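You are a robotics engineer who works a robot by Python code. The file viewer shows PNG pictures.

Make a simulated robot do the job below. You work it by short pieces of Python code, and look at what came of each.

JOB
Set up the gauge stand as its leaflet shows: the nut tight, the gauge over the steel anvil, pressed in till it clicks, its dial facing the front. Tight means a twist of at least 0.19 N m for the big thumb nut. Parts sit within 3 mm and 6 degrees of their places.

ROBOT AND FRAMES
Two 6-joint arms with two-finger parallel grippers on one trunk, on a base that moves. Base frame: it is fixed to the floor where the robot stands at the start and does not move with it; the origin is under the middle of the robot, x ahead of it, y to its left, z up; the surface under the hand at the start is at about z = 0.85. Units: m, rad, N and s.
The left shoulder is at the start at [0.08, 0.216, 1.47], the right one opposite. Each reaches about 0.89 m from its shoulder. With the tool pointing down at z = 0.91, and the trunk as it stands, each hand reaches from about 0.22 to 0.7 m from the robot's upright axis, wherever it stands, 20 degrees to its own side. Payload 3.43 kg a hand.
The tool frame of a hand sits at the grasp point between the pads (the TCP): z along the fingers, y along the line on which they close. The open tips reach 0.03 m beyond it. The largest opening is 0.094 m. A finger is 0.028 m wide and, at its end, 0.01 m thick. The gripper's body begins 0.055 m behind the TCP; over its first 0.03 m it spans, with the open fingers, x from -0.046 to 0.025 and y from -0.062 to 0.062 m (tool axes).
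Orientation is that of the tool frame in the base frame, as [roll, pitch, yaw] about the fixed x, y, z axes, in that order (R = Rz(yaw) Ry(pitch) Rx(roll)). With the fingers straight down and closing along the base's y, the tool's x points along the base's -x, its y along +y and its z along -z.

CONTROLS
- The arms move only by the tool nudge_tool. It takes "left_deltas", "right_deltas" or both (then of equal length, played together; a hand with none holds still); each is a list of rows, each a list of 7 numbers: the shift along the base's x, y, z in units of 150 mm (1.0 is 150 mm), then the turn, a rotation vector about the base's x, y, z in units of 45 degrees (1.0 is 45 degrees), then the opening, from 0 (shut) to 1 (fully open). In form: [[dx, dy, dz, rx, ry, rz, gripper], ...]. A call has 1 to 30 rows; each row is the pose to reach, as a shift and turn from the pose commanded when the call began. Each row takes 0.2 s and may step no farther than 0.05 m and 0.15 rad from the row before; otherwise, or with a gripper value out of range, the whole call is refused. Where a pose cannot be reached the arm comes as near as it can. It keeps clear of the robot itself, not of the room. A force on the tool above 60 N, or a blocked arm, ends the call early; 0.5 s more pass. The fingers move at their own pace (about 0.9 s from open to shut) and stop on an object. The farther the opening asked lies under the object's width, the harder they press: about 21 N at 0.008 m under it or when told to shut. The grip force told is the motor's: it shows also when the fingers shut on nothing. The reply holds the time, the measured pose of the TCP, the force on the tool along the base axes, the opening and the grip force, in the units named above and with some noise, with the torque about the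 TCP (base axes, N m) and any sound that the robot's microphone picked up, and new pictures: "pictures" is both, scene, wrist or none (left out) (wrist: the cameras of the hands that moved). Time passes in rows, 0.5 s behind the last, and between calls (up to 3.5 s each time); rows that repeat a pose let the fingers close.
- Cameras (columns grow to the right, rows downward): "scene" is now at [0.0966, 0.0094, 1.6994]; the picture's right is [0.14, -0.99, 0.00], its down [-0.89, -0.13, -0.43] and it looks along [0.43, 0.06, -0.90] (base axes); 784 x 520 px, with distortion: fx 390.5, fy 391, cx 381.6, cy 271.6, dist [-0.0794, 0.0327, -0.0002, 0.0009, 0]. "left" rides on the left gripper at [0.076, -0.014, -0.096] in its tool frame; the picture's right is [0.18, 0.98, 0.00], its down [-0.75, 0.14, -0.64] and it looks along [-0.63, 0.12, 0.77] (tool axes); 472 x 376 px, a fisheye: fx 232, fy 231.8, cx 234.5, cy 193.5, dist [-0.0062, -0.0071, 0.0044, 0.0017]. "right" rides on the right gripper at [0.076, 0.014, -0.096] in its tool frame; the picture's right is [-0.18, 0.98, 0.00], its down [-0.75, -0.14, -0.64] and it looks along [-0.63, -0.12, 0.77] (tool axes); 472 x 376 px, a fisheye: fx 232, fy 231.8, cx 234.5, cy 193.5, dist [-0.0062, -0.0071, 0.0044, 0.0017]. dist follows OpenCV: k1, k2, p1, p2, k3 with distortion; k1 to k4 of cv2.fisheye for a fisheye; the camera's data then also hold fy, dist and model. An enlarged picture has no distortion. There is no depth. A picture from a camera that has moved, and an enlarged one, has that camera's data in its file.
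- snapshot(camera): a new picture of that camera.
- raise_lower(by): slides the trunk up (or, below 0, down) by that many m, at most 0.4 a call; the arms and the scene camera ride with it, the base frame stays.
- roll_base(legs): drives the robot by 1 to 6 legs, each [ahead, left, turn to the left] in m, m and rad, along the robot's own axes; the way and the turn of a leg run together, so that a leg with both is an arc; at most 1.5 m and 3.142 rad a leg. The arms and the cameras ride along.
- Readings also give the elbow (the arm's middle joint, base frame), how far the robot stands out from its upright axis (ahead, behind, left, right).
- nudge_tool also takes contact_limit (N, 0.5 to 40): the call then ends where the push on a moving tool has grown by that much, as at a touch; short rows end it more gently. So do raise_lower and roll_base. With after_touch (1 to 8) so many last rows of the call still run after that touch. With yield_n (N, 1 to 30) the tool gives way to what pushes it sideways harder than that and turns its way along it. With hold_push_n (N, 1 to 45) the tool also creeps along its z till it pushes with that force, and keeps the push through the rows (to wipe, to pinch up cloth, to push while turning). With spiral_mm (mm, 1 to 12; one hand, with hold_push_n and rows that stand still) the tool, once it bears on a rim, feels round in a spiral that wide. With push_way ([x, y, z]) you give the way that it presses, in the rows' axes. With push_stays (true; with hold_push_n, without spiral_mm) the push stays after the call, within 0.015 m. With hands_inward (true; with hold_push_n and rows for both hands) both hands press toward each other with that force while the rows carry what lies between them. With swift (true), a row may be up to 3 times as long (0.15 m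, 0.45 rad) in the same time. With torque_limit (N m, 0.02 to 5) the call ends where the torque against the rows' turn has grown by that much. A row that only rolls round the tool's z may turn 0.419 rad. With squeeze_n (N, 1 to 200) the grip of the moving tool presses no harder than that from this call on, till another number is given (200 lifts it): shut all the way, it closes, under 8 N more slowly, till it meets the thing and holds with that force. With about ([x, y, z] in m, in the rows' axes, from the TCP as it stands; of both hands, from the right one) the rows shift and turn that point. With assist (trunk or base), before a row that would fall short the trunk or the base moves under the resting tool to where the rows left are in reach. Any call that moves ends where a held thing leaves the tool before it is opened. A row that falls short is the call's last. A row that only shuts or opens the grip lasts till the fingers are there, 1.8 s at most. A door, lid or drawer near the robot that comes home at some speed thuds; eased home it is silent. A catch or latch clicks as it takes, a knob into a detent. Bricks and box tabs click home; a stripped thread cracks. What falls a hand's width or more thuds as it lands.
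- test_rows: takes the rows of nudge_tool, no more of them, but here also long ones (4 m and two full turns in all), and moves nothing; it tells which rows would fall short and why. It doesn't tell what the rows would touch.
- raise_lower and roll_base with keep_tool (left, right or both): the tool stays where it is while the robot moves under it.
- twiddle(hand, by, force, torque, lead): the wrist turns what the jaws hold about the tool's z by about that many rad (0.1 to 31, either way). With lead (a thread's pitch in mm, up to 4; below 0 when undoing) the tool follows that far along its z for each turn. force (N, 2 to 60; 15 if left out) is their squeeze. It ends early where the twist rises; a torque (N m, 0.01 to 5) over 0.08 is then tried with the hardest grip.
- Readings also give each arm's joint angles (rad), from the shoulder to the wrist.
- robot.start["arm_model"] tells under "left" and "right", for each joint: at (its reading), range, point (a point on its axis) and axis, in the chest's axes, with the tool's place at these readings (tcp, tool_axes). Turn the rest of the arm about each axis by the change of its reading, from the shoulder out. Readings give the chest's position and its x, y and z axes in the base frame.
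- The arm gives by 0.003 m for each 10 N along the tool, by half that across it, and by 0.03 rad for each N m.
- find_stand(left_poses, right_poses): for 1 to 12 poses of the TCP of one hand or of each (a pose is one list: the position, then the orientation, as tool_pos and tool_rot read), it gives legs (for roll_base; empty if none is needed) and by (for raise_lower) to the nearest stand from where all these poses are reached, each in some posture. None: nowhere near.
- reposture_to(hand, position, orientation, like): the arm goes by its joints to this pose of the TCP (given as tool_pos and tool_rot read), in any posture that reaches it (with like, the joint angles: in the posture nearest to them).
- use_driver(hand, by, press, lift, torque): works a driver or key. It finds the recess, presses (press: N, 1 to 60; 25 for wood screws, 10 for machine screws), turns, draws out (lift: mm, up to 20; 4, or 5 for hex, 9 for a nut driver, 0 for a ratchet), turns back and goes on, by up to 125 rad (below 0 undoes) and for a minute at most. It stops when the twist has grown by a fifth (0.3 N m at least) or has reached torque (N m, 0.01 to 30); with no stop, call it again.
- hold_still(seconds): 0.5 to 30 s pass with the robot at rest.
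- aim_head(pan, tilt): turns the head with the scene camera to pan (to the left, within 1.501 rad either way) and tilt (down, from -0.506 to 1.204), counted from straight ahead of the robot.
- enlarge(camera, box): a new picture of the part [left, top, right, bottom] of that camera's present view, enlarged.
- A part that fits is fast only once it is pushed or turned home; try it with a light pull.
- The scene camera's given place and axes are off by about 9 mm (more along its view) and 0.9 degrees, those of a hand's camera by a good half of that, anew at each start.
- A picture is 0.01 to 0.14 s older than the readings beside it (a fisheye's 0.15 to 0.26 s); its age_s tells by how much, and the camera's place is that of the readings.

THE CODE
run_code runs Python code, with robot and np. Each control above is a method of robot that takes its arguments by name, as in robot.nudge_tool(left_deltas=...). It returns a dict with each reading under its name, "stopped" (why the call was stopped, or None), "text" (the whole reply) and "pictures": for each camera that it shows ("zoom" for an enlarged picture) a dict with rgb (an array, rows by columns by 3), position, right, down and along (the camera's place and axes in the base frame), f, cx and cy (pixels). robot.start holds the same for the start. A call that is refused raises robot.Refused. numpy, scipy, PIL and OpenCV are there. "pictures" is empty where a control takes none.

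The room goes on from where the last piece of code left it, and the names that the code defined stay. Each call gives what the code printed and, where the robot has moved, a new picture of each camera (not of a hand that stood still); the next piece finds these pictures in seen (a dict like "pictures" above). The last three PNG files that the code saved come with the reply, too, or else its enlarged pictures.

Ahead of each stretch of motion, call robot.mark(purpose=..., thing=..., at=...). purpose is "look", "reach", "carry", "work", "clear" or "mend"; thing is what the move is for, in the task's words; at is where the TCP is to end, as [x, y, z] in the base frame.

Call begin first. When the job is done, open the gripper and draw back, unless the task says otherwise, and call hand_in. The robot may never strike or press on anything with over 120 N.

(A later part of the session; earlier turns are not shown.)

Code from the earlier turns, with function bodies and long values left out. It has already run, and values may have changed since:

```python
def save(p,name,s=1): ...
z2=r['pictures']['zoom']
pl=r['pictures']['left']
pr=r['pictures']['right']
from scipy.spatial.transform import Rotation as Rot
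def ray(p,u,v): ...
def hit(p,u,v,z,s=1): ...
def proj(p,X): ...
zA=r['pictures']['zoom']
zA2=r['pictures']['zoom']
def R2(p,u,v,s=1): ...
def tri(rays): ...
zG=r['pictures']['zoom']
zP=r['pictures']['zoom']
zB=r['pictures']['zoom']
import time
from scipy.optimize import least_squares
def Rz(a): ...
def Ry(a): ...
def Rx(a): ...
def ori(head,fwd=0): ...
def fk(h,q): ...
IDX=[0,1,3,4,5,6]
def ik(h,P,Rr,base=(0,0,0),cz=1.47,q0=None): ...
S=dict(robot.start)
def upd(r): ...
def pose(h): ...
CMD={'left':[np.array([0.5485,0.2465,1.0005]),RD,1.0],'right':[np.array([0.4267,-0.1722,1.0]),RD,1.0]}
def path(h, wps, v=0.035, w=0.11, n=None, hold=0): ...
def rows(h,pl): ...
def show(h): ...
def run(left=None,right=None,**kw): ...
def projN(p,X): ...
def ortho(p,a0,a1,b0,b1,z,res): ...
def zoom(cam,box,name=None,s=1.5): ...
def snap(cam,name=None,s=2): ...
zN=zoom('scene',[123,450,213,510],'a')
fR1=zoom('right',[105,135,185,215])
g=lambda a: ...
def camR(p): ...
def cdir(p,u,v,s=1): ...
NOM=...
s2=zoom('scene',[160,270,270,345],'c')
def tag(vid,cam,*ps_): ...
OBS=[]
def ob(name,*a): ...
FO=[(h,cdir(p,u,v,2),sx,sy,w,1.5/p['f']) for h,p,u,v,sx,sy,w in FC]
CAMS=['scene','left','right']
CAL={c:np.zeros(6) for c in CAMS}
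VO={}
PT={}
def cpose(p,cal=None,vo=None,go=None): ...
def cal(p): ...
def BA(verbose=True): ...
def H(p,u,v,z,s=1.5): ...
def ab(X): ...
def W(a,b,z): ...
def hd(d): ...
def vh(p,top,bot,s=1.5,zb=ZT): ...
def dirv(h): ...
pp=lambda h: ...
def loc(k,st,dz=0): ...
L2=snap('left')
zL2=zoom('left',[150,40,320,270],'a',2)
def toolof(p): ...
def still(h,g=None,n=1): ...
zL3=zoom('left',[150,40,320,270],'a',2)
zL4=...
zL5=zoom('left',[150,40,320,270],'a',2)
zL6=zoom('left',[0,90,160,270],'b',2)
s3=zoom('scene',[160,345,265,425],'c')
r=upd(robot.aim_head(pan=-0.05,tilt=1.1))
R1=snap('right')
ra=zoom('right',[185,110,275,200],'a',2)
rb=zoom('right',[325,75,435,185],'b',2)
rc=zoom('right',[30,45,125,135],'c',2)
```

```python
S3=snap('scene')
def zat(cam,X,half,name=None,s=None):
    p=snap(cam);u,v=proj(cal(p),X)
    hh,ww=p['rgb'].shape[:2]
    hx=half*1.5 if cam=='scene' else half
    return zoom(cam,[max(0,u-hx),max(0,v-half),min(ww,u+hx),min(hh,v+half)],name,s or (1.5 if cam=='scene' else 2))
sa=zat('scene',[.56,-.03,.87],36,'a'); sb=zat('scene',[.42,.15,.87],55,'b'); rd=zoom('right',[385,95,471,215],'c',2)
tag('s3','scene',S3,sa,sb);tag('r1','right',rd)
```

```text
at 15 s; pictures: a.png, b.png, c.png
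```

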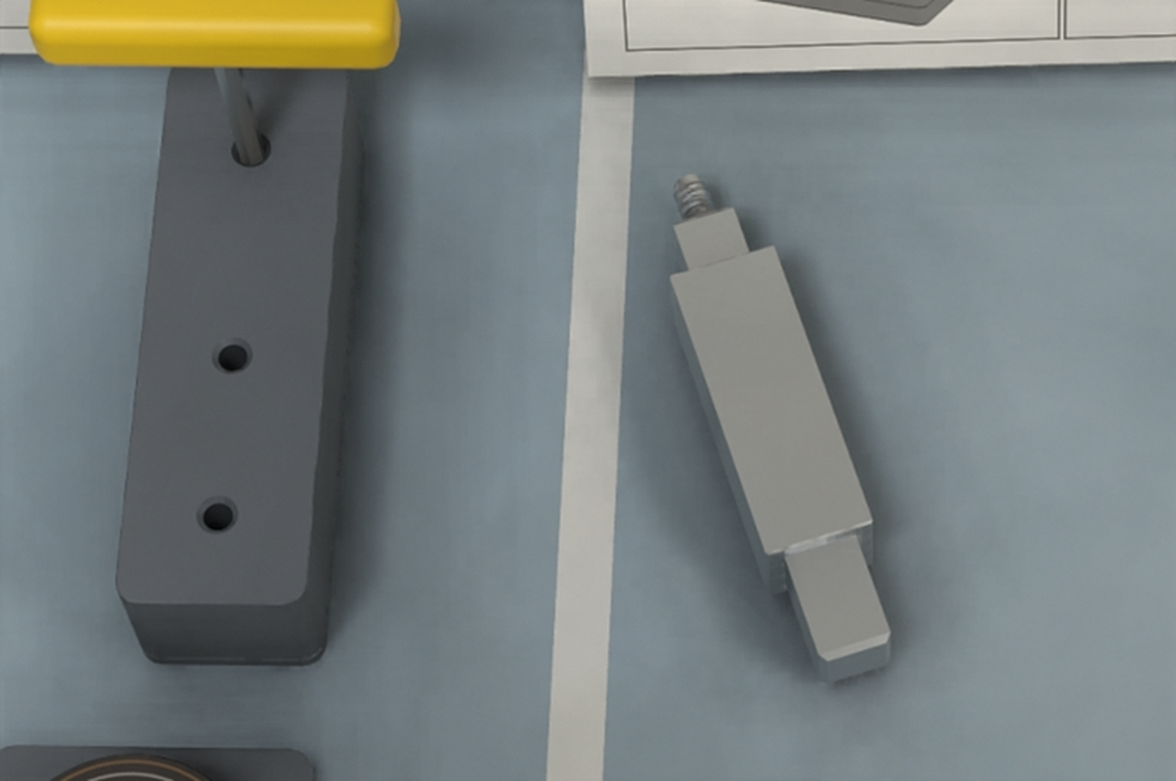

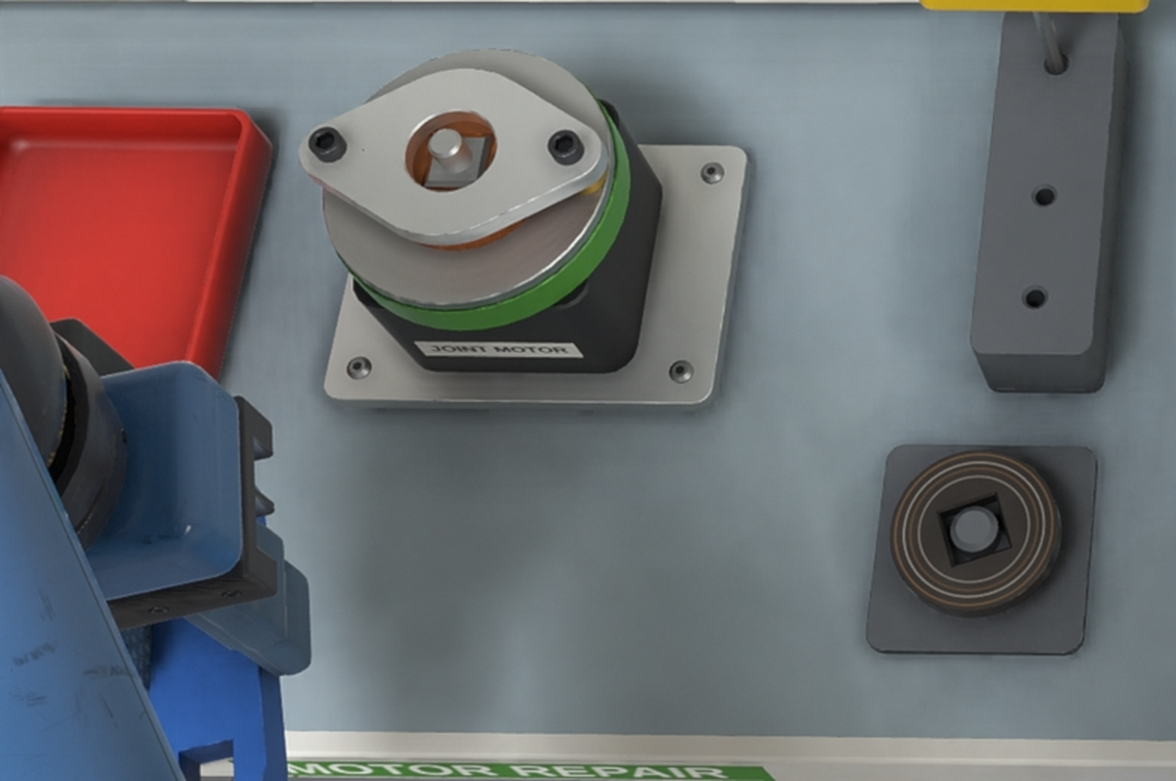

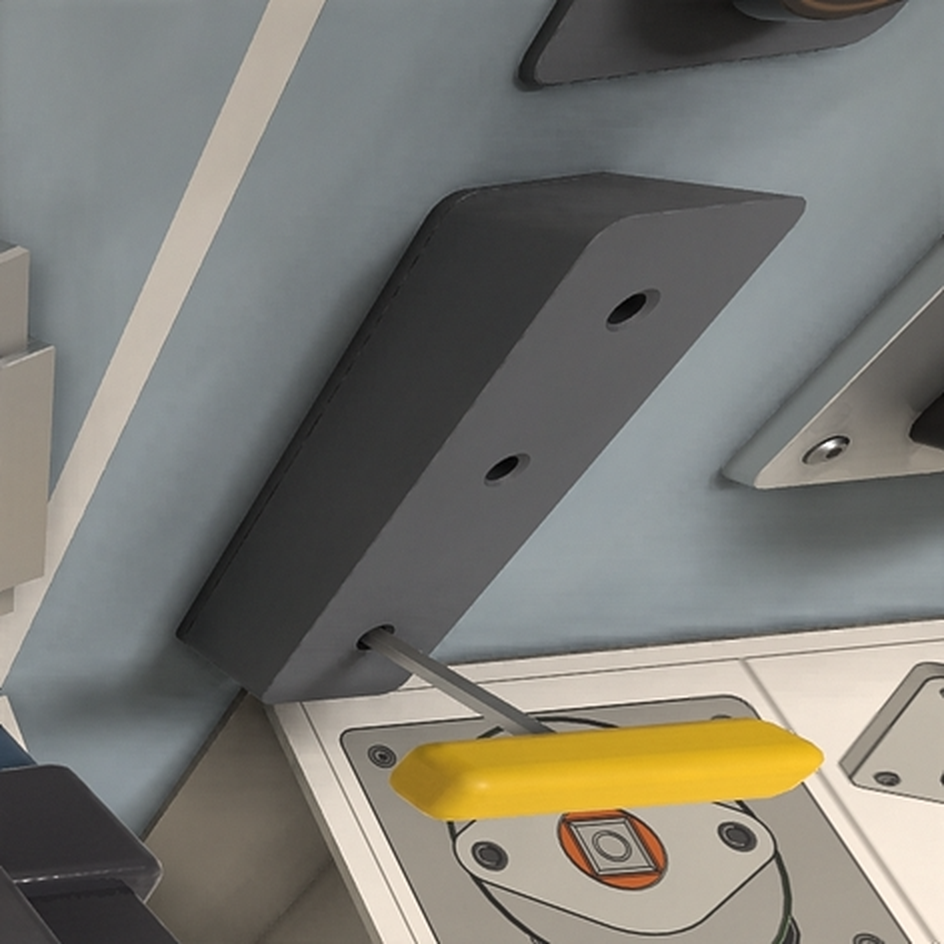

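```python
ob('h1',(sa,217,514,1.5),(rd,633,309,2));ob('h2',(sa,232,355,1.5),(rd,506,470,2));ob('m2',(rd,833,449,2),(sb,711,171,1.5));ob('m1',(sb,680,370,1.5));ob('m3',(sb,357,366,1.5))
ob('ms1',(sb,563,143,1.5));ob('ms2',(sb,322,140,1.5));ob('disc',(sb,973,526,1.5));ob('p1',(rd,381,756,2));ob('pc',(rd,612,846,2));ob('p4',(rd,737,835,2));ob('gco',(sa,588,77,1.5))
ob('ten1',(sa,819,652,1.5),(rb,379,331,2));ob('ten2',(sa,889,629,1.5),(rb,292,367,2))
ob('pNL',(sa,767,554,1.5),(rb,408,439,2),(zP,697,487,1.5),(zA,131,405,1.5));ob('pNR',(sa,872,521,1.5),(rb,285,489,2),(zP,757,383,1.5),(zA,205,425,1.5))
ob('pFL',(sa,670,275,1.5),(rb,396,701,2),(zP,367,358,1.5),(zA,116,196,1.5));ob('pFR',(sa,773,246,1.5),(rb,290,739,2),(zP,432,256,1.5),(zA,188,216,1.5))
ob('pTL',(sa,674,225,1.5),(rb,360,741,2),(zP,319,322,1.5));ob('pTR',(sa,733,208,1.5),(rb,303,760,2),(zP,357,264,1.5))
ob('sNR',(ra,317,436,2),(zA,824,704,1.5));ob('sNL',(ra,653,402,2),(zA,705,634,1.5));ob('sFL',(ra,677,680,2),(zA,720,535,1.5),(z2,303,138,1));ob('sFR',(ra,371,710,2),(zA,835,603,1.5))
ob('gC',(rc,511,637,2),(zG,577,327,1.5));ob('gN',(rc,488,703,2),(zG,581,253,1.5));ob('gT',(rc,808,453,2),(zG,428,648,1.5))
OLD={'s0','s1','s2','l0','l1','l2','l3','l4','r0'}
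pl['tool']=(np.array(robot.start['left_tool_pos']),Rot.from_euler('xyz',robot.start['left_tool_rot'])); pr['tool']=fR1['tool']
zL2['tool']=(zL2['tool'][0]+[0,0,.002],zL2['tool'][1])
USE=0.0
def cpose(p,cal=None,vo=None):
    cal=CAL[p['cam']] if cal is None else cal
    if vo is None: vo=VO.get(p.get('vid'),np.zeros(6))
    R=camR(p); o=np.array(p['position'])
    if p['cam']!='scene':
        tp,tR=p['tool']; o2=tp+tR.apply(NOM[p['cam']][0]); R_2=tR*NOM[p['cam']][1]
        o=o+USE*(o2-o); R=Rot.from_rotvec(USE*(R_2*R.inv()).as_rotvec())*R
    o=o+R.apply(cal[:3])+vo[:3]; R=Rot.from_rotvec(vo[3:])*R*Rot.from_rotvec(cal[3:])
    return o,R
def BA(verbose=True,pv=True):
    names=sorted({o[0] for o in OBS}); vids=sorted({o[1]['vid'] for o in OBS}); rep={o[1]['vid']:o[1] for o in OBS}
    X0=[PT[n] if n in PT else tri([(cpose(p)[0],cpose(p)[1].apply(d)) for nn,p,d,s in OBS if nn==n])[0] for n in names]
    nv=len(vids); ni=np.array([names.index(o[0]) for o in OBS]); vi=np.array([vids.index(o[1]['vid']) for o in OBS]); D=np.array([o[2] for o in OBS]); SG=np.array([o[3] for o in OBS])
    old=np.array([v in OLD for v in vids])[:,None]; PP=np.array([rep[v]['position'] for v in vids])
    x0=np.r_[np.concatenate([CAL[c] for c in CAMS]),[.014,.0012,.030],np.zeros(6*nv),np.ravel(X0),0,0,0]
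    def full(x):
        g=x[-3:]; return x[21:21+6*nv].reshape(-1,6)+old*np.c_[g[0]-g[2]*PP[:,1],g[1]+g[2]*PP[:,0],np.zeros((nv,3)),np.full(nv,g[2])]
    def f(x,det=False):
        C={c:x[6*i:6*i+6] for i,c in enumerate(CAMS)}; fp=x[18:21]; V=x[21:21+6*nv].reshape(-1,6); X=x[21+6*nv:-3].reshape(-1,3); VV=full(x)
        PS=[cpose(rep[v],C[rep[v]['cam']],VV[i]) for i,v in enumerate(vids)]
        O=np.array([a[0] for a in PS])[vi]; M=np.array([a[1].as_matrix() for a in PS])[vi]
        c=np.einsum('nij,ni->nj',M,X[ni]-O); c/=np.linalg.norm(c,axis=1)[:,None]; e=(c-D)/SG[:,None]
        ef=[]
        for h,d,sx,sy,w,sg in FO:
            o=NOM[h][0]+NOM[h][1].apply(C[h][:3]); R=NOM[h][1]*Rot.from_rotvec(C[h][3:])
            cc=R.inv().apply(np.array([sx*fp[0],sy*(w/2+fp[1]),fp[2]])-o); ef.append((cc/np.linalg.norm(cc)-d)/sg)
        if det: return e,np.array(ef)
        pri=[C['scene']/np.r_[.006,.006,.01,[.009]*3],C['left']/np.r_[.003,.003,.005,[.005]*3],C['right']/np.r_[.003,.003,.005,[.005]*3],(fp-[.014,.0012,.03])/[.0004,.001,.0005],(V/np.r_[[.0007]*3,[.0012]*3]).ravel(),x[-3:]/.01]
        return np.concatenate([e.ravel(),np.ravel(ef)]+pri)
    s=least_squares(f,x0,x_scale=0.001,loss='soft_l1',f_scale=2.5,max_nfev=12); x=s.x
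    sd=np.sqrt(np.diag(np.linalg.pinv(s.jac.T@s.jac)))
    print('cost',s.cost,'odo',x[-3:],'finger',x[18:21])
    for i,c in enumerate(CAMS): CAL[c]=x[6*i:6*i+6]; print(c,np.round(CAL[c][:3]*1000,1),np.round(np.degrees(CAL[c][3:]),2),'sd',np.round(sd[6*i:6*i+3]*1000,1),np.round(np.degrees(sd[6*i+3:6*i+6]),2))
    for i,v in enumerate(vids):
        VO[v]=full(x)[i]
        if pv is True or (pv and v.startswith(pv)): print(v,np.round(x[21+6*i:27+6*i]*1000,1))
    e,ef=f(x,True)
    for i,n in enumerate(names):
        PT[n]=x[21+6*nv+3*i:24+6*nv+3*i]
        if verbose is True or (verbose and n.startswith(verbose)): print(n,PT[n],np.round(sd[21+6*nv+3*i:24+6*nv+3*i]*1000,1),np.round(np.linalg.norm(e[ni==i],axis=1),1))
t0=time.time();BA(False);print(time.time()-t0)
USE=1.0;BA(('pN','pF','pT','sN','sF','g','ten','nut','sq_fl'))
```

```text
cost 48.840147349328525 odo [ 0.0004 -0.0004  0.0012] finger [0.0139 0.0011 0.03  ]
scene [ 2.4 -3.8 -3.7] [0.56 0.64 0.25] sd [1.2 1.8 1.4] [0.11 0.08 0.07]
left [ 0.8 -2.9 -0.5] [0.16 0.23 0.1 ] sd [0.4 0.6 1.9] [0.17 0.13 0.09]
right [2.6 3.  5.7] [-0.24  0.13 -0.07] sd [0.5 0.6 1.4] [0.18 0.16 0.08]
l0 [-1.   0.3 -0.4  0.3  0.8  0.4]
l1 [ 0.3 -1.  -0.2 -0.6 -0.  -0.1]
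l2 [-0.3  0.5  0.1  0.2  0.   0.2]
l3 [-0.2  0.5 -0.3  0.   0.1  0.3]
l4 [ 0.6 -0.4  0.   0.2 -0.4 -0.9]
r0 [ 0.9 -0.2  0.9  0.7 -0.7 -1. ]
r1 [-0.  -0.  -0.2 -0.3 -0.   0.2]
s0 [-0.1  0.  -0.1  0.1  0.5  0.1]
s1 [ 0.   0.2  0.3  0.3 -0.3  0. ]
s2 [-0.1 -0.1 -0.  -0.2  0.1 -0.1]
s3 [ 0.   0.  -0.   0.  -0.2 -0.2]
2.639430046081543
cost 44.5236172960913 odo [ 0.0006 -0.0001  0.001 ] finger [0.0139 0.0013 0.03  ]
scene [ 2.1 -3.5 -3. ] [0.57 0.61 0.17] sd [1.2 1.8 1.4] [0.11 0.08 0.07]
left [ 0.8 -3.  -1.4] [0.08 0.22 0.01] sd [0.4 0.6 1.9] [0.16 0.13 0.09]
right [2.8 3.2 5.3] [-0.18  0.08 -0.13] sd [0.5 0.6 1.3] [0.18 0.16 0.08]
l0 [-0.4  0.4 -0.7  0.3  0.5 -0. ]
l1 [ 0.4  0.1 -0.9 -0.1  0.2  0.3]
l2 [-0.3  0.1  0.8  0.1 -0.2 -0.2]
l3 [-0.2 -0.1  0.3 -0.1 -0.1  0.1]
l4 [ 0.2 -0.4  0.1 -0.  -0.2 -0.2]
r0 [ 0.7  0.   0.1  0.3 -0.3 -0.9]
r1 [-0.1 -0.3  0.3 -0.1 -0.1  0.2]
s0 [-0.1 -0.  -0.2 -0.   0.6  0. ]
s1 [-0.   0.1  0.2  0.1 -0.1  0.1]
s2 [-0.2 -0.1 -0.  -0.3  0.1  0. ]
s3 [ 0.2  0.2 -0.   0.4 -0.4 -0.2]
gC [ 0.6214 -0.4415  0.8751] [1.7 1.8 2.9] [0.1 0. ]
gN [ 0.6388 -0.4525  0.874 ] [1.8 1.9 3.1] [0.2 0.1]
gT [ 0.5719 -0.3803  0.8611] [1.3 1.3 2.6] [0.5 0.4]
gTL [0.7823 0.07   1.1093] [17.5  2.1 15.2] [0.7 0.6 0.3]
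gco [0.6384 0.0079 0.8545] [1.5 1.  2.3] [0.2 0.9 0.6 1.5 0.6]
nut [0.2925 0.3288 0.8681] [1.3 1.6 2.9] [1.1 0.8]
pFL [ 0.5898 -0.0349  0.8746] [1.2 0.9 1.9] [0.5 0.3 0.2 0.5]
pFR [ 0.6054 -0.0531  0.8746] [1.2 0.9 1.9] [0.5 1.3 0.7 0.5]
pNL [ 0.5373 -0.0807  0.875 ] [1.1 0.9 1.9] [0.8 0.4 0.7 0.8]
pNR [ 0.5528 -0.0985  0.8751] [1.1 0.9 1.9] [0.5 0.2 0.3 0.2]
pTL [ 0.6039 -0.0294  0.8695] [1.3 1.  2. ] [0.2 0.6 0.4]
pTR [ 0.6128 -0.0399  0.8696] [1.3 1.  2. ] [0.2 0.4 0. ]
sFL [ 0.6574 -0.2077  0.8908] [1.6 0.8 2.2] [0.1 0.3 0.2]
sFR [ 0.6703 -0.2387  0.8903] [1.9 0.8 2.6] [0.1 0.3]
sNL [ 0.6261 -0.2202  0.8909] [1.4 0.8 2.4] [0.  0.1]
sNR [ 0.6388 -0.2513  0.8903] [1.8 0.7 2.8] [0.2 1.1]
sq_fl [0.3713 0.5131 0.8646] [1.5 1.7 2.4] [0.3 0.3 0.5 0.4]
ten1 [ 0.5222 -0.0988  0.8707] [1.1 0.9 1.8] [0.3 0.1 0.9 0.8 0.5]
ten2 [ 0.5325 -0.1108  0.8712] [1.1 0.9 1.8] [0.6 1.  0.2 0.6 0.6]
at 15 s; pictures: none, as the robot has not moved
```

```python
def tcam(h): return NOM[h][0]+NOM[h][1].apply(CAL[h][:3]),NOM[h][1]*Rot.from_rotvec(CAL[h][3:])
def tray(p,u,v,s=2):
    o,R=tcam(p['cam']);return o,R.apply(cdir(p,u,v,s))
def thit(p,u,v,ax,val,s=2):
    o,d=tray(p,u,v,s);return o+d*(val-o[ax])/d[ax]
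for uv in((158,493),(115,592),(762,428),(820,550),(135,606),(800,572),(85,730),(872,740)): print(thit(pr,*uv,0,.025))
Te=tri([R2(cal(sa),398,22,1.5),R2(cal(rd),415,785,2),R2(cal(s2),1056,130,1.5),R2(cal(zL6),128,748,2)]);print(Te,ab(Te[0]))
sc=zat('scene',pose('right')[0]+[0,0,.07],45,'a')
sd_=zoom('left',[0,120,110,290],'b',2)
```

```text
[ 0.025  -0.0456 -0.0567]
[ 0.025  -0.0457 -0.0761]
[ 0.025   0.047  -0.0573]
[ 0.025   0.0466 -0.0765]
[ 0.025  -0.0398 -0.0777]
[ 0.025   0.0429 -0.0783]
[ 0.025  -0.0424 -0.0979]
[ 0.025   0.045  -0.0987]
(array([0.591 , 0.0231, 0.9448]), [0.88, 1.59, 1.32, 1.69]) [ 0.5559 -0.2019  0.9448]
at 15 s; pictures: a.png, b.png
```

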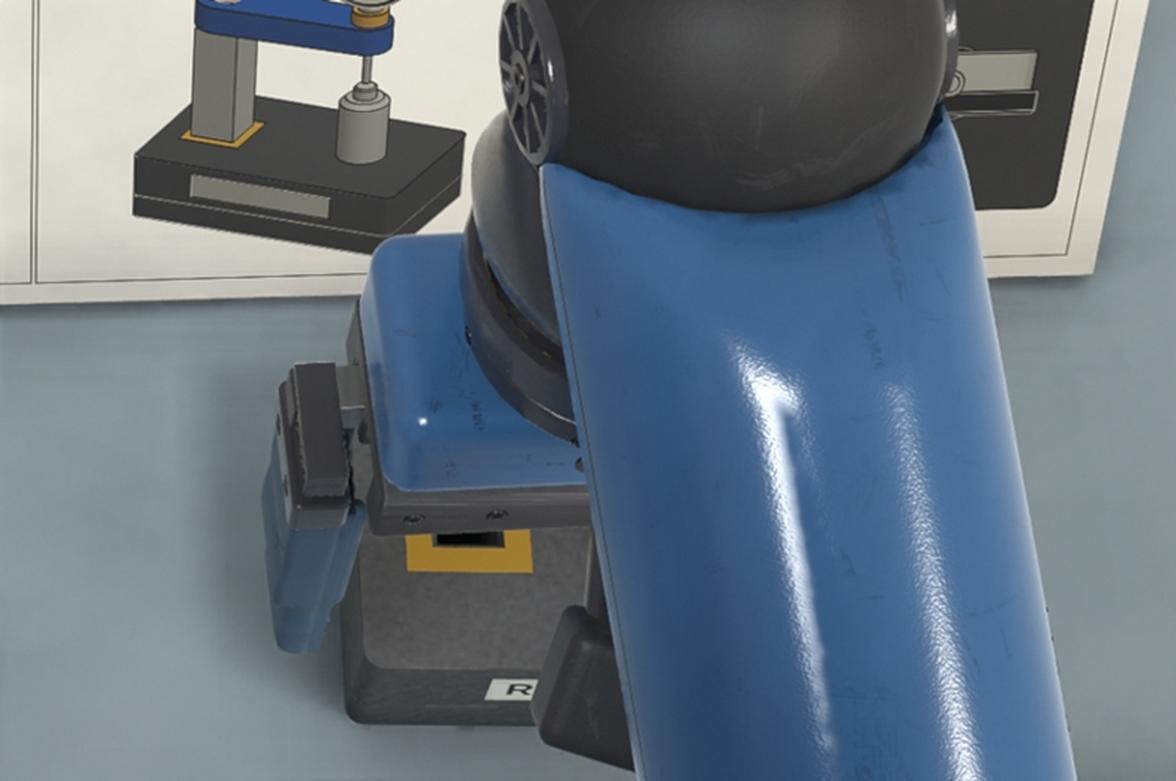

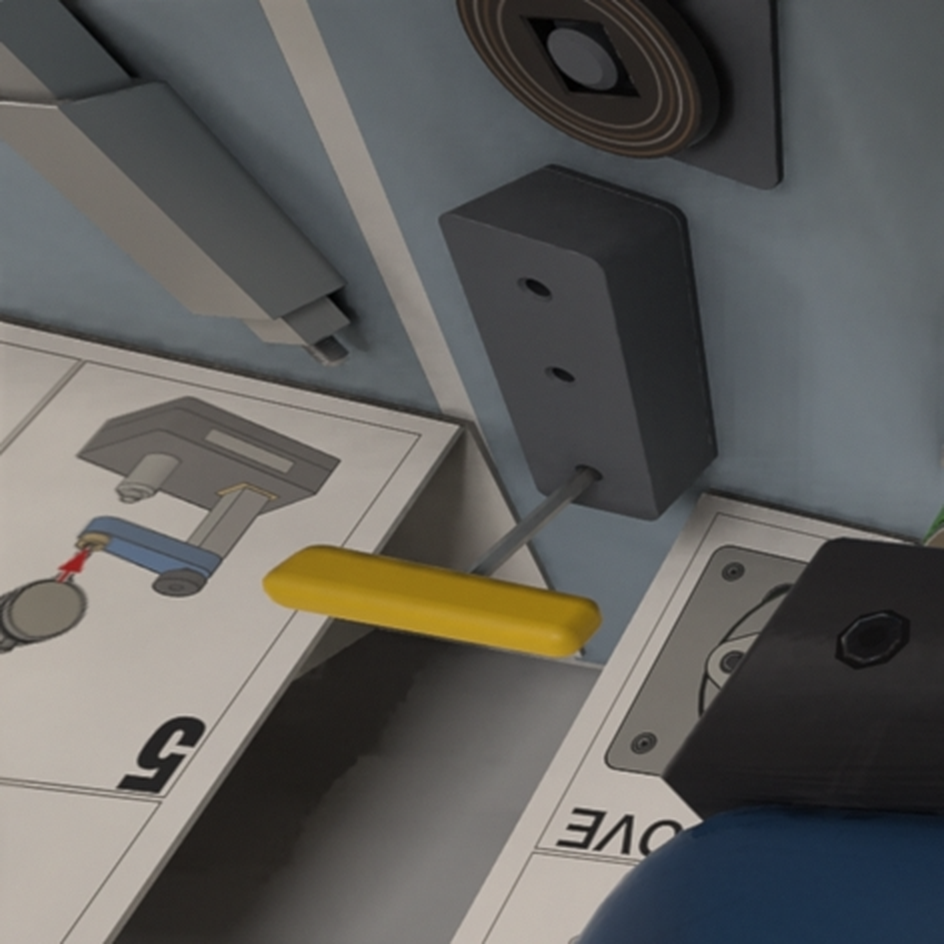

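```python
def base_(): 
    return (S['chest position'][0],S['chest position'][1],np.degrees(np.arctan2(S['chest axes'][0][1],S['chest axes'][0][0]))),S['chest position'][2]
def chk(h,pl_,every=1):
    q=S[h+'_joint angles']
    for i,(p,R,g) in enumerate(pl_):
        q,e,pts=ik(h,p,R,*base_(),q0=q)
        if i%every==0 or i==len(pl_)-1: print(i+1,ab(p),np.round(q[IDX],2),'%.4f'%e)
    t=robot.test_rows(**{h+'_deltas':rows(h,pl_)})['text'];print(t);return 'would fall short' not in t
PC=np.mean([PT[k] for k in('pFL','pFR','pNL','pNR')],0); PC[2]=0.8625; hP=hd(PT['pFL']+PT['pFR']-PT['pNL']-PT['pNR']); print(PC,hP)
GP=PC+0.006*dirv(hP)-0.003*dirv(hP+90); GP[2]=0.887
pre=GP+[0,0,.04]
pl_=path('right',[(W(.495,-.35,.965),ori(35,-12),0.7),(pre,ori(hP,-25),0.53),(GP,ori(hP,-25),0.53)])
chk('right',pl_)
```

```text
[ 0.5713 -0.0668  0.8625] 40.9406627495617
1 [ 0.4596 -0.4434  0.9977] [-0.14  0.04  1.94  0.   -1.99  0.13] 0.0000
2 [ 0.4688 -0.4204  0.9913] [-0.2   0.1   1.85  0.01 -2.    0.15] 0.0000
3 [ 0.4803 -0.3903  0.9812] [-0.26  0.17  1.72  0.02 -2.    0.17] 0.0000
4 [ 0.4911 -0.3608  0.9696] [-0.31  0.26  1.56  0.03 -2.    0.18] 0.0000
5 [ 0.5011 -0.3283  0.9571] [-0.37  0.38  1.34  0.05 -1.98  0.18] 0.0000
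6 [ 0.5083 -0.2919  0.9426] [-0.43  0.53  1.02  0.07 -1.93  0.19] 0.0000
7 [ 0.5104 -0.2786  0.9224] [-0.44  0.63  0.78  0.08 -1.83  0.18] 0.0000
8 [ 0.5104 -0.2786  0.8968] [-0.44  0.68  0.59  0.07 -1.7   0.17] 0.0000
9 [ 0.5104 -0.2786  0.887 ] [-0.44  0.72  0.49  0.07 -1.64  0.16] 0.0000
every row is in reach
at 15 s; pictures: scene
```

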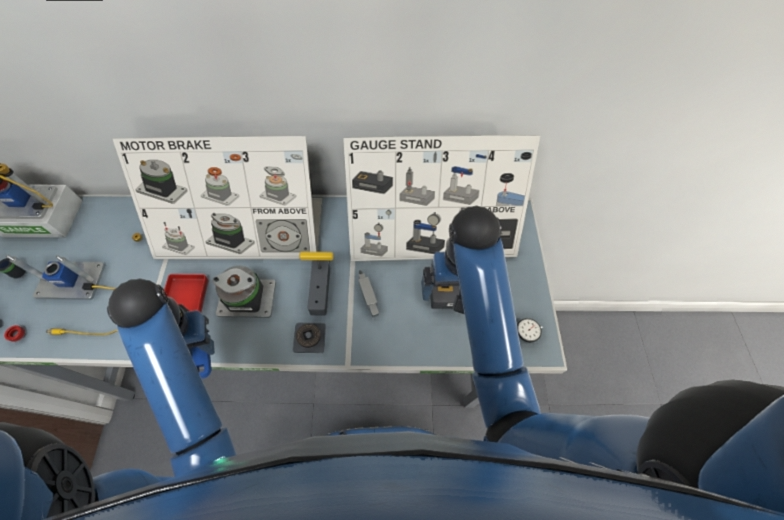

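```python
robot.mark(purpose='reach',thing='the post of the gauge stand',at=[float(x) for x in GP])
pre=GP+[0,0,.045]
pl_=path('right',[(W(.495,-.35,.965),ori(35,-11),0.65),(pre,ori(hP,-25),0.53)],v=0.028,hold=1)
r=run(right=pl_)
R2_=snap('right'); re=zoom('right',[150,90,330,270],'a',2); tag('r2','right',R2_,re); print(toolof(re)[0],S['chest position'])
se=zat('scene',[.58,-.02,.93],45,'b')
```

```text
right t 17.4 pos [ 0.5791 -0.0639  0.9337] dcmd mm [1.3 1.2 1.7] drot deg [-0.2   0.18  0.19] F [-0.6, -0.1, 0.3] T [0.02, -0.02, 0.01] open 0.0512 0.0 q [-0.445, 0.613, 0.0, 0.834, 0.079, -1.88, 0.183]
stopped: None | {"right joints allow a turn about the tool's z of": [2.793, -3.142]}
[ 0.5778 -0.0653  0.935 ] [0.1333, -0.2755, 1.4697]
at 17 s; pictures: scene, right, a.png, b.png
```

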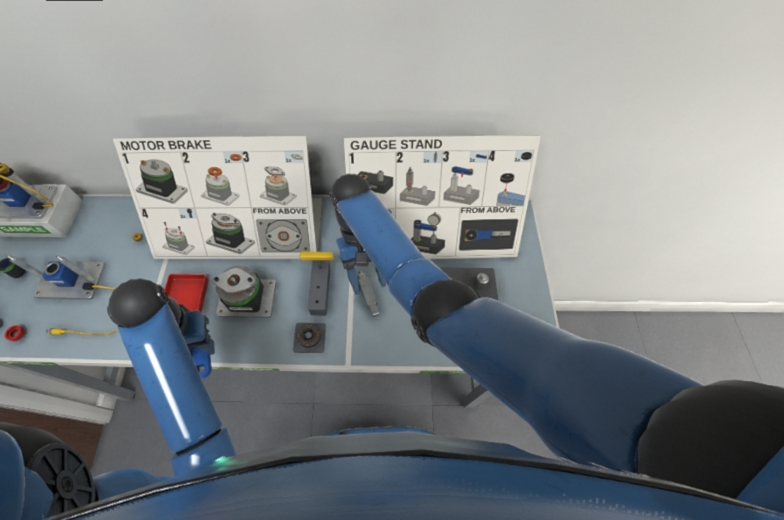

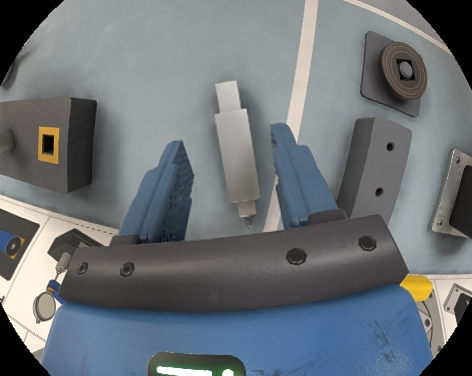

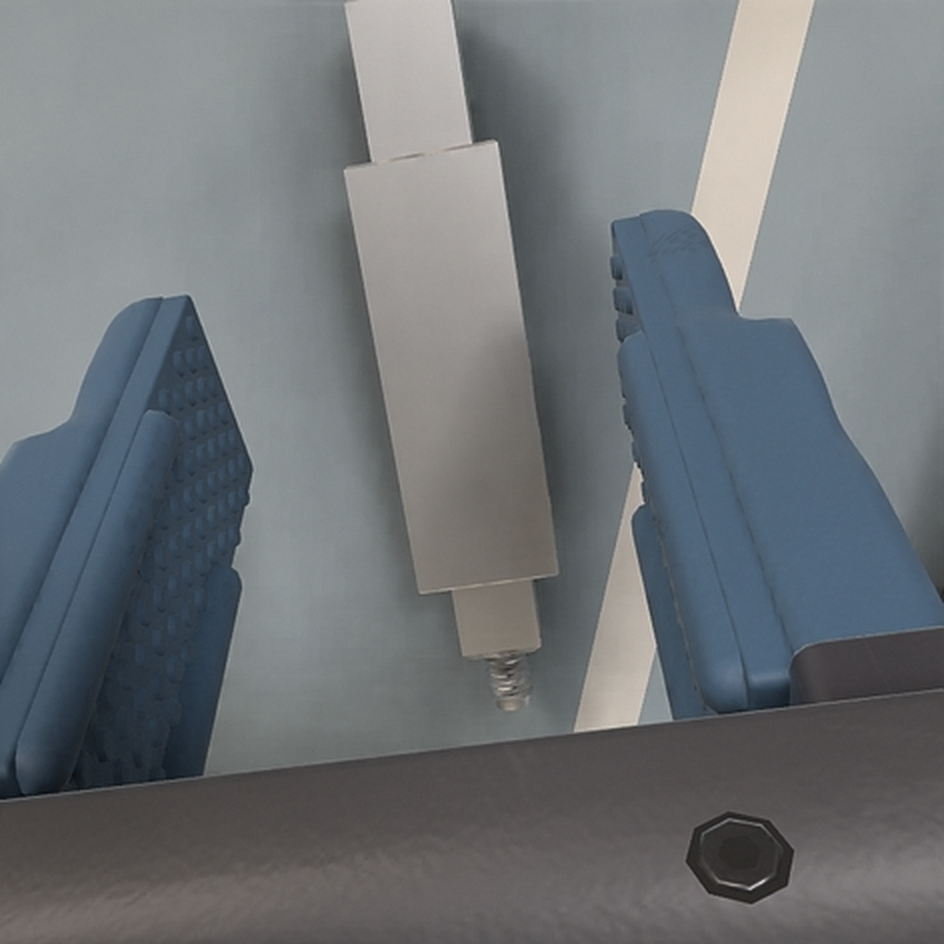

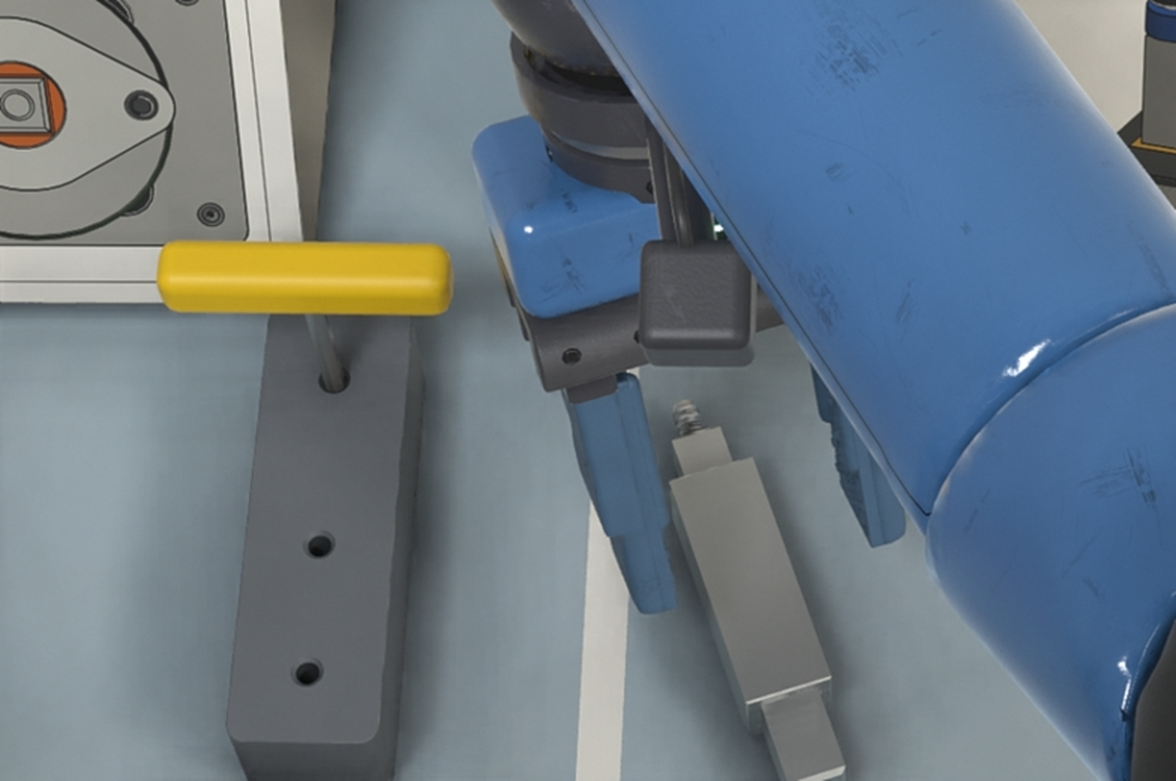

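```python
rf=zoom('right',[0,95,105,200],'a',2); rg=zoom('right',[350,30,470,240],'b',2); tag('r2','right',rf,rg)
sf=zat('scene',[.675,-.30,.93],30,'c'); tag('s3','scene',sf,se,sc)
```

```text
at 17 s; pictures: a.png, b.png, c.png
```

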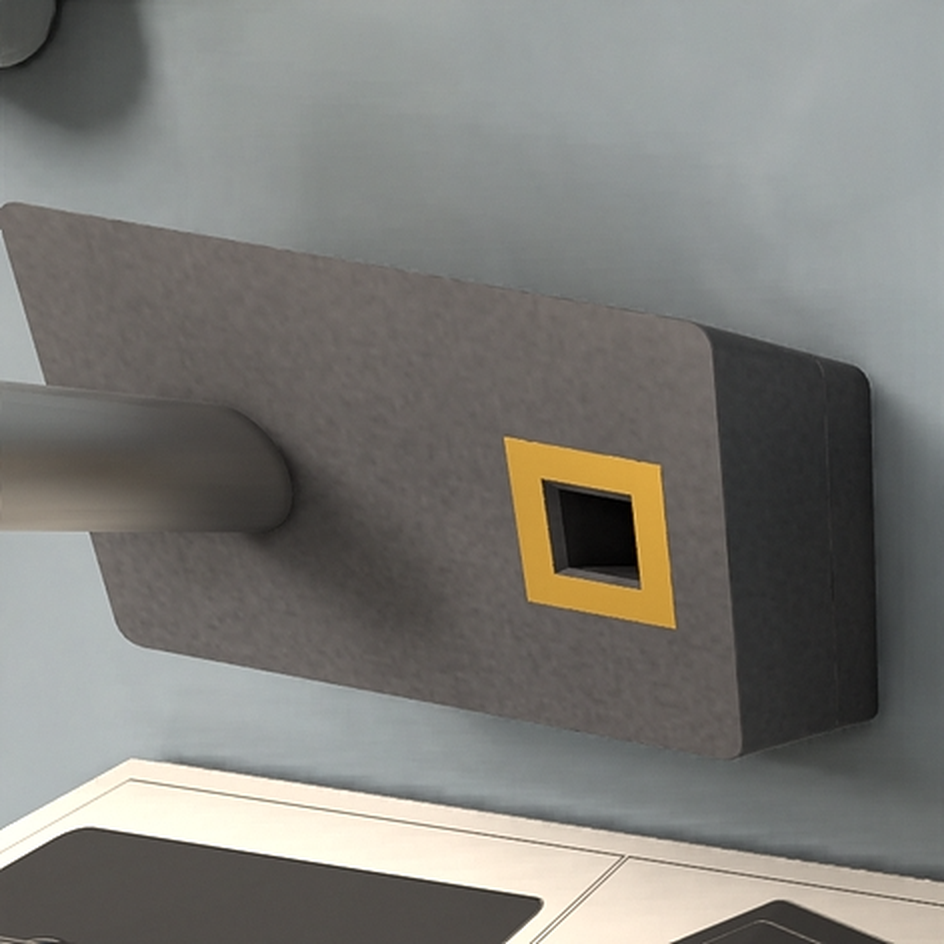

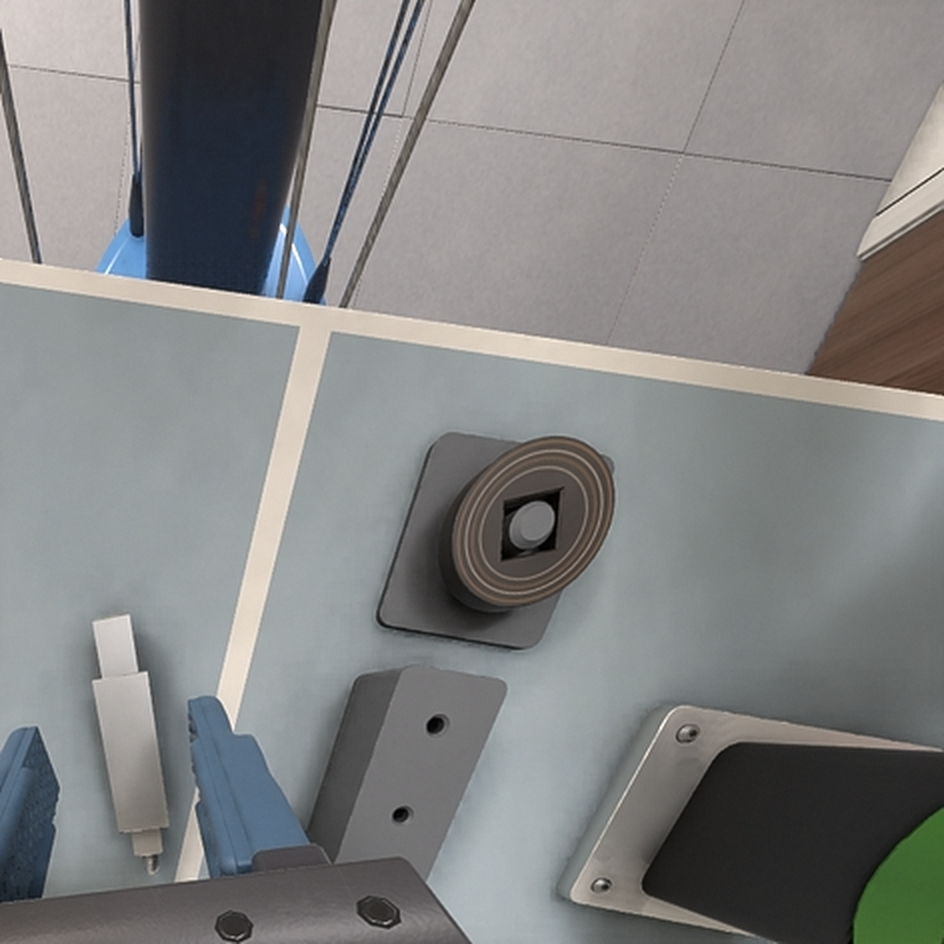

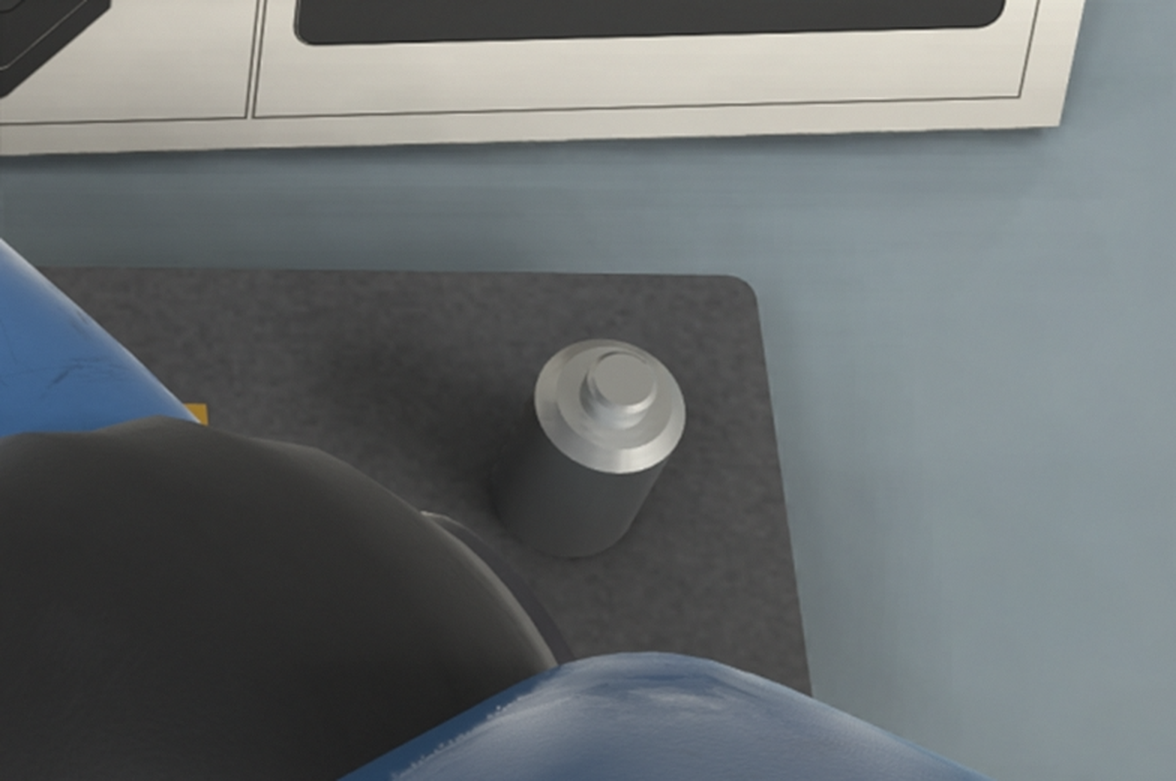

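```python
ob('pNL',(re,497,141,2));ob('pNR',(re,343,170,2));ob('pFL',(re,557,574,2));ob('pFR',(re,418,593,2));ob('pTL',(re,541,648,2));ob('pTR',(re,462,657,2))
ob('sNR',(rf,503,436,2));ob('sNL',(rf,661,464,2));ob('sFL',(rf,675,629,2));ob('sFR',(rf,527,601,2),(sf,207,404,1.5))
ob('gfr',(rf,129,779,2),(sf,1020,97,1.5));ob('h1',(rg,437,725,2));ob('h2',(rg,403,815,2));ob('m1',(rg,692,733,2));ob('m2',(rg,605,885,2));ob('disc',(rg,535,523,2))
FO+=[('right',cdir(re,189,295,2),1,-1,.0512,1.5/re['f']),('right',cdir(re,254,469,2),-1,-1,.0512,1.5/re['f']),('right',cdir(re,611,220,2),1,1,.0512,1.5/re['f'])]
BA(('pN','pF','sN','sF'),'r')
PC=np.mean([PT[k] for k in('pFL','pFR','pNL','pNR')],0); print(PC); PC[2]-=0.012; hP=hd(PT['pFL']+PT['pFR']-PT['pNL']-PT['pNR']); print(PC,hP)
GP=PC+0.006*dirv(hP)-0.002*dirv(hP+90); GP[2]=0.8865
print((GP-pose('right')[0])*1000)
if np.linalg.norm((GP-pose('right')[0])[:2])<0.005:
    r=run(right=path('right',[(GP,ori(hP,-25),0.53)],n=8),contact_limit=5)
    rh=zoom('right',[140,40,340,270],'a',2)
```

```text
cost 53.446837085035945 odo [0.0007 0.0005 0.001 ] finger [0.0138 0.0009 0.03  ]
scene [ 1.7 -3.9 -2.3] [0.57 0.62 0.13] sd [1.2 1.7 1.3] [0.1  0.08 0.07]
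left [ 0.9 -3.2  0.1] [ 0.08  0.18 -0.02] sd [0.3 0.5 1.4] [0.16 0.12 0.09]
right [2.7 3.  6.4] [-0.18  0.11 -0.08] sd [0.3 0.5 1. ] [0.17 0.12 0.07]
r0 [ 0.8 -0.   0.2  0.1 -0.3 -0.6]
r1 [ 0.4 -0.6  0.5 -0.1 -0.4  0.4]
r2 [-0.8  0.3 -0.6  0.2  0.5 -0.7]
pFL [ 0.5911 -0.0343  0.8734] [0.8 0.6 1.4] [0.6 0.3 0.2 0.5 0.7]
pFR [ 0.6067 -0.0524  0.8733] [0.8 0.6 1.5] [0.8 1.3 0.8 0.4 0.2]
pNL [ 0.5386 -0.0799  0.8737] [0.7 0.6 1.4] [0.7 0.1 0.9 0.9 0.6]
pNR [ 0.5543 -0.0979  0.8735] [0.7 0.6 1.4] [0.7 0.5 0.2 0.3 0.8]
sFL [ 0.659  -0.2076  0.8893] [0.9 0.6 1.4] [0.  0.3 0.1 0.1]
sFR [ 0.6715 -0.2388  0.8893] [0.9 0.6 1.4] [0.6 0.7 0.1 1.3]
sNL [ 0.6276 -0.22    0.8893] [0.8 0.6 1.4] [0.1 0.2 0.4]
sNR [ 0.6401 -0.2513  0.8893] [0.9 0.6 1.4] [0.3 1.3 0.3]
[ 0.5727 -0.0661  0.8735]
[ 0.5727 -0.0661  0.8615] 40.9599389242597
[ -0.5982   0.2095 -47.2   ]
right t 19.8 pos [ 0.5798 -0.0641  0.8879] dcmd mm [ 1.3 -0.4  1.4] drot deg [-0.08  0.14 -0.03] F [0.0, 0.0, 0.5] T [-0.02, 0.01, -0.01] open 0.0512 0.1 q [-0.445, 0.726, 0.0, 0.468, 0.075, -1.625, 0.164]
stopped: None | {"right joints allow a turn about the tool's z of": [2.793, -3.142]}
at 20 s; pictures: scene, right, a.png
```

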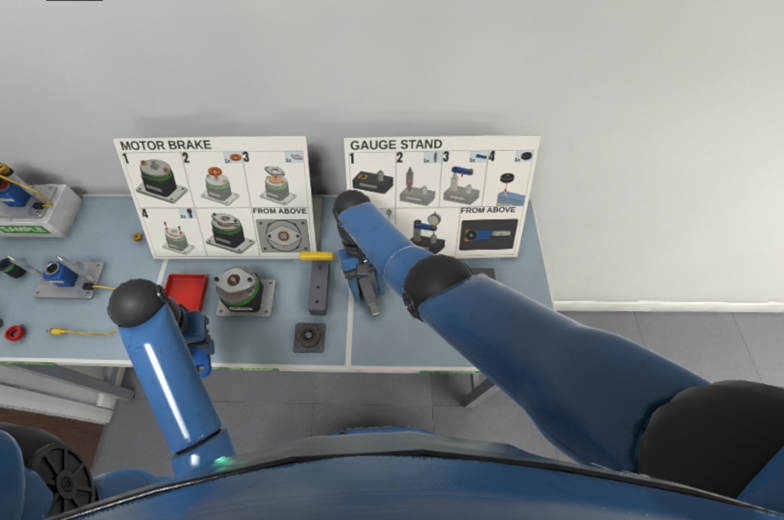

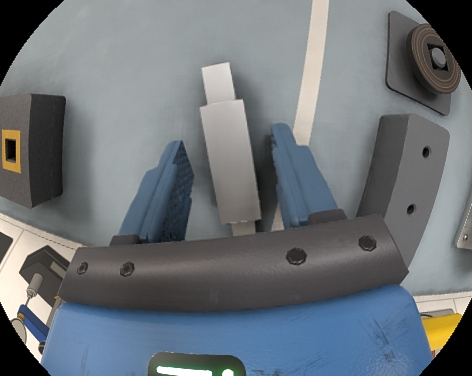

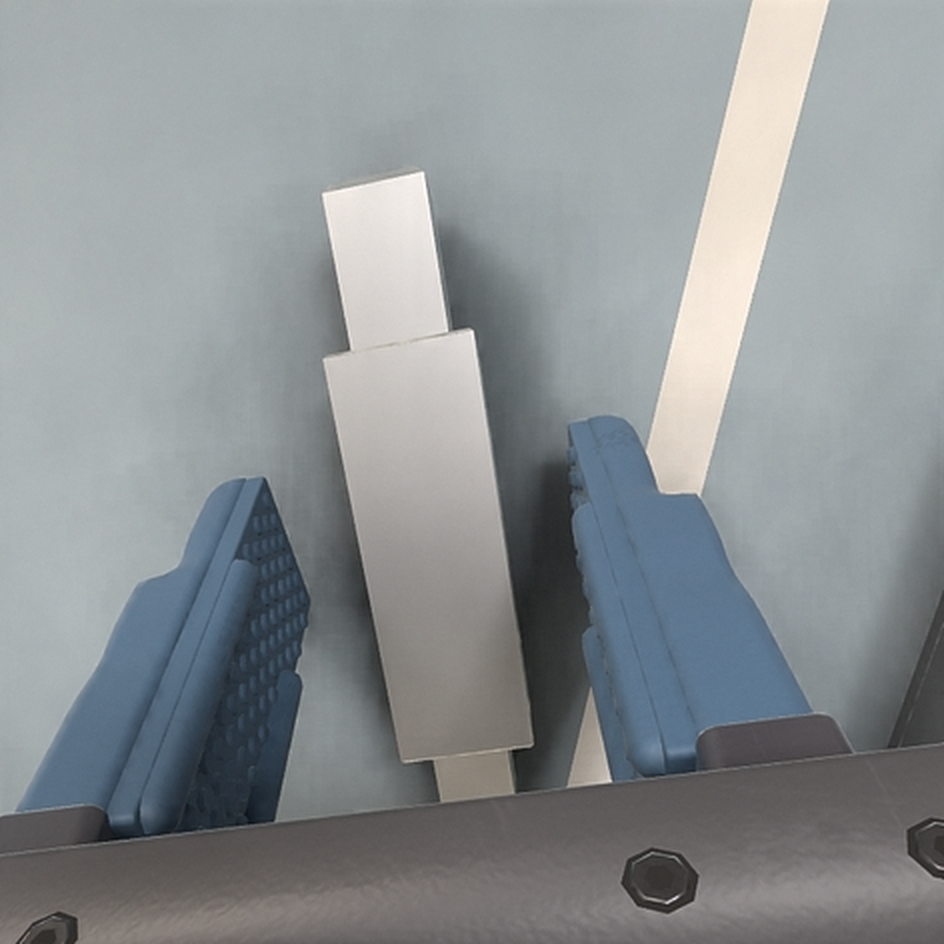

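```python
tag('r3','right',rh)
ob('pNL',(rh,472,328,2));ob('pNR',(rh,323,358,2));ob('pFL',(rh,533,745,2));ob('pFR',(rh,401,761,2));ob('ten1',(rh,424,171,2));ob('ten2',(rh,322,193,2))
p,R,g=CMD['right']
r=run(right=[(p-[0,0,.0015],R,0.0),(p-[0,0,.0015],R,0.0)]+[(p-[0,0,.0015],R,0.0)]*3)
ri=zoom('right',[140,40,340,270],'a',2)
```

```text
right t 21.4 pos [ 0.578  -0.0633  0.8847] dcmd mm [-0.5  0.4 -0.3] drot deg [-0.08  0.14 -0.03] F [-0.1, 0.1, -0.3] T [-0.01, -0.05, 0.05] open 0.024 21.2 q [-0.447, 0.728, 0.0, 0.459, 0.075, -1.618, 0.166]
stopped: None | {'left_mean force': [0.0, -0.15, -1.0], 'right_mean force': [0.15, 0.0, 0.09], "right joints allow a turn about the tool's z of": [2.793, -3.142]}
at 21 s; pictures: scene, right, a.png
```

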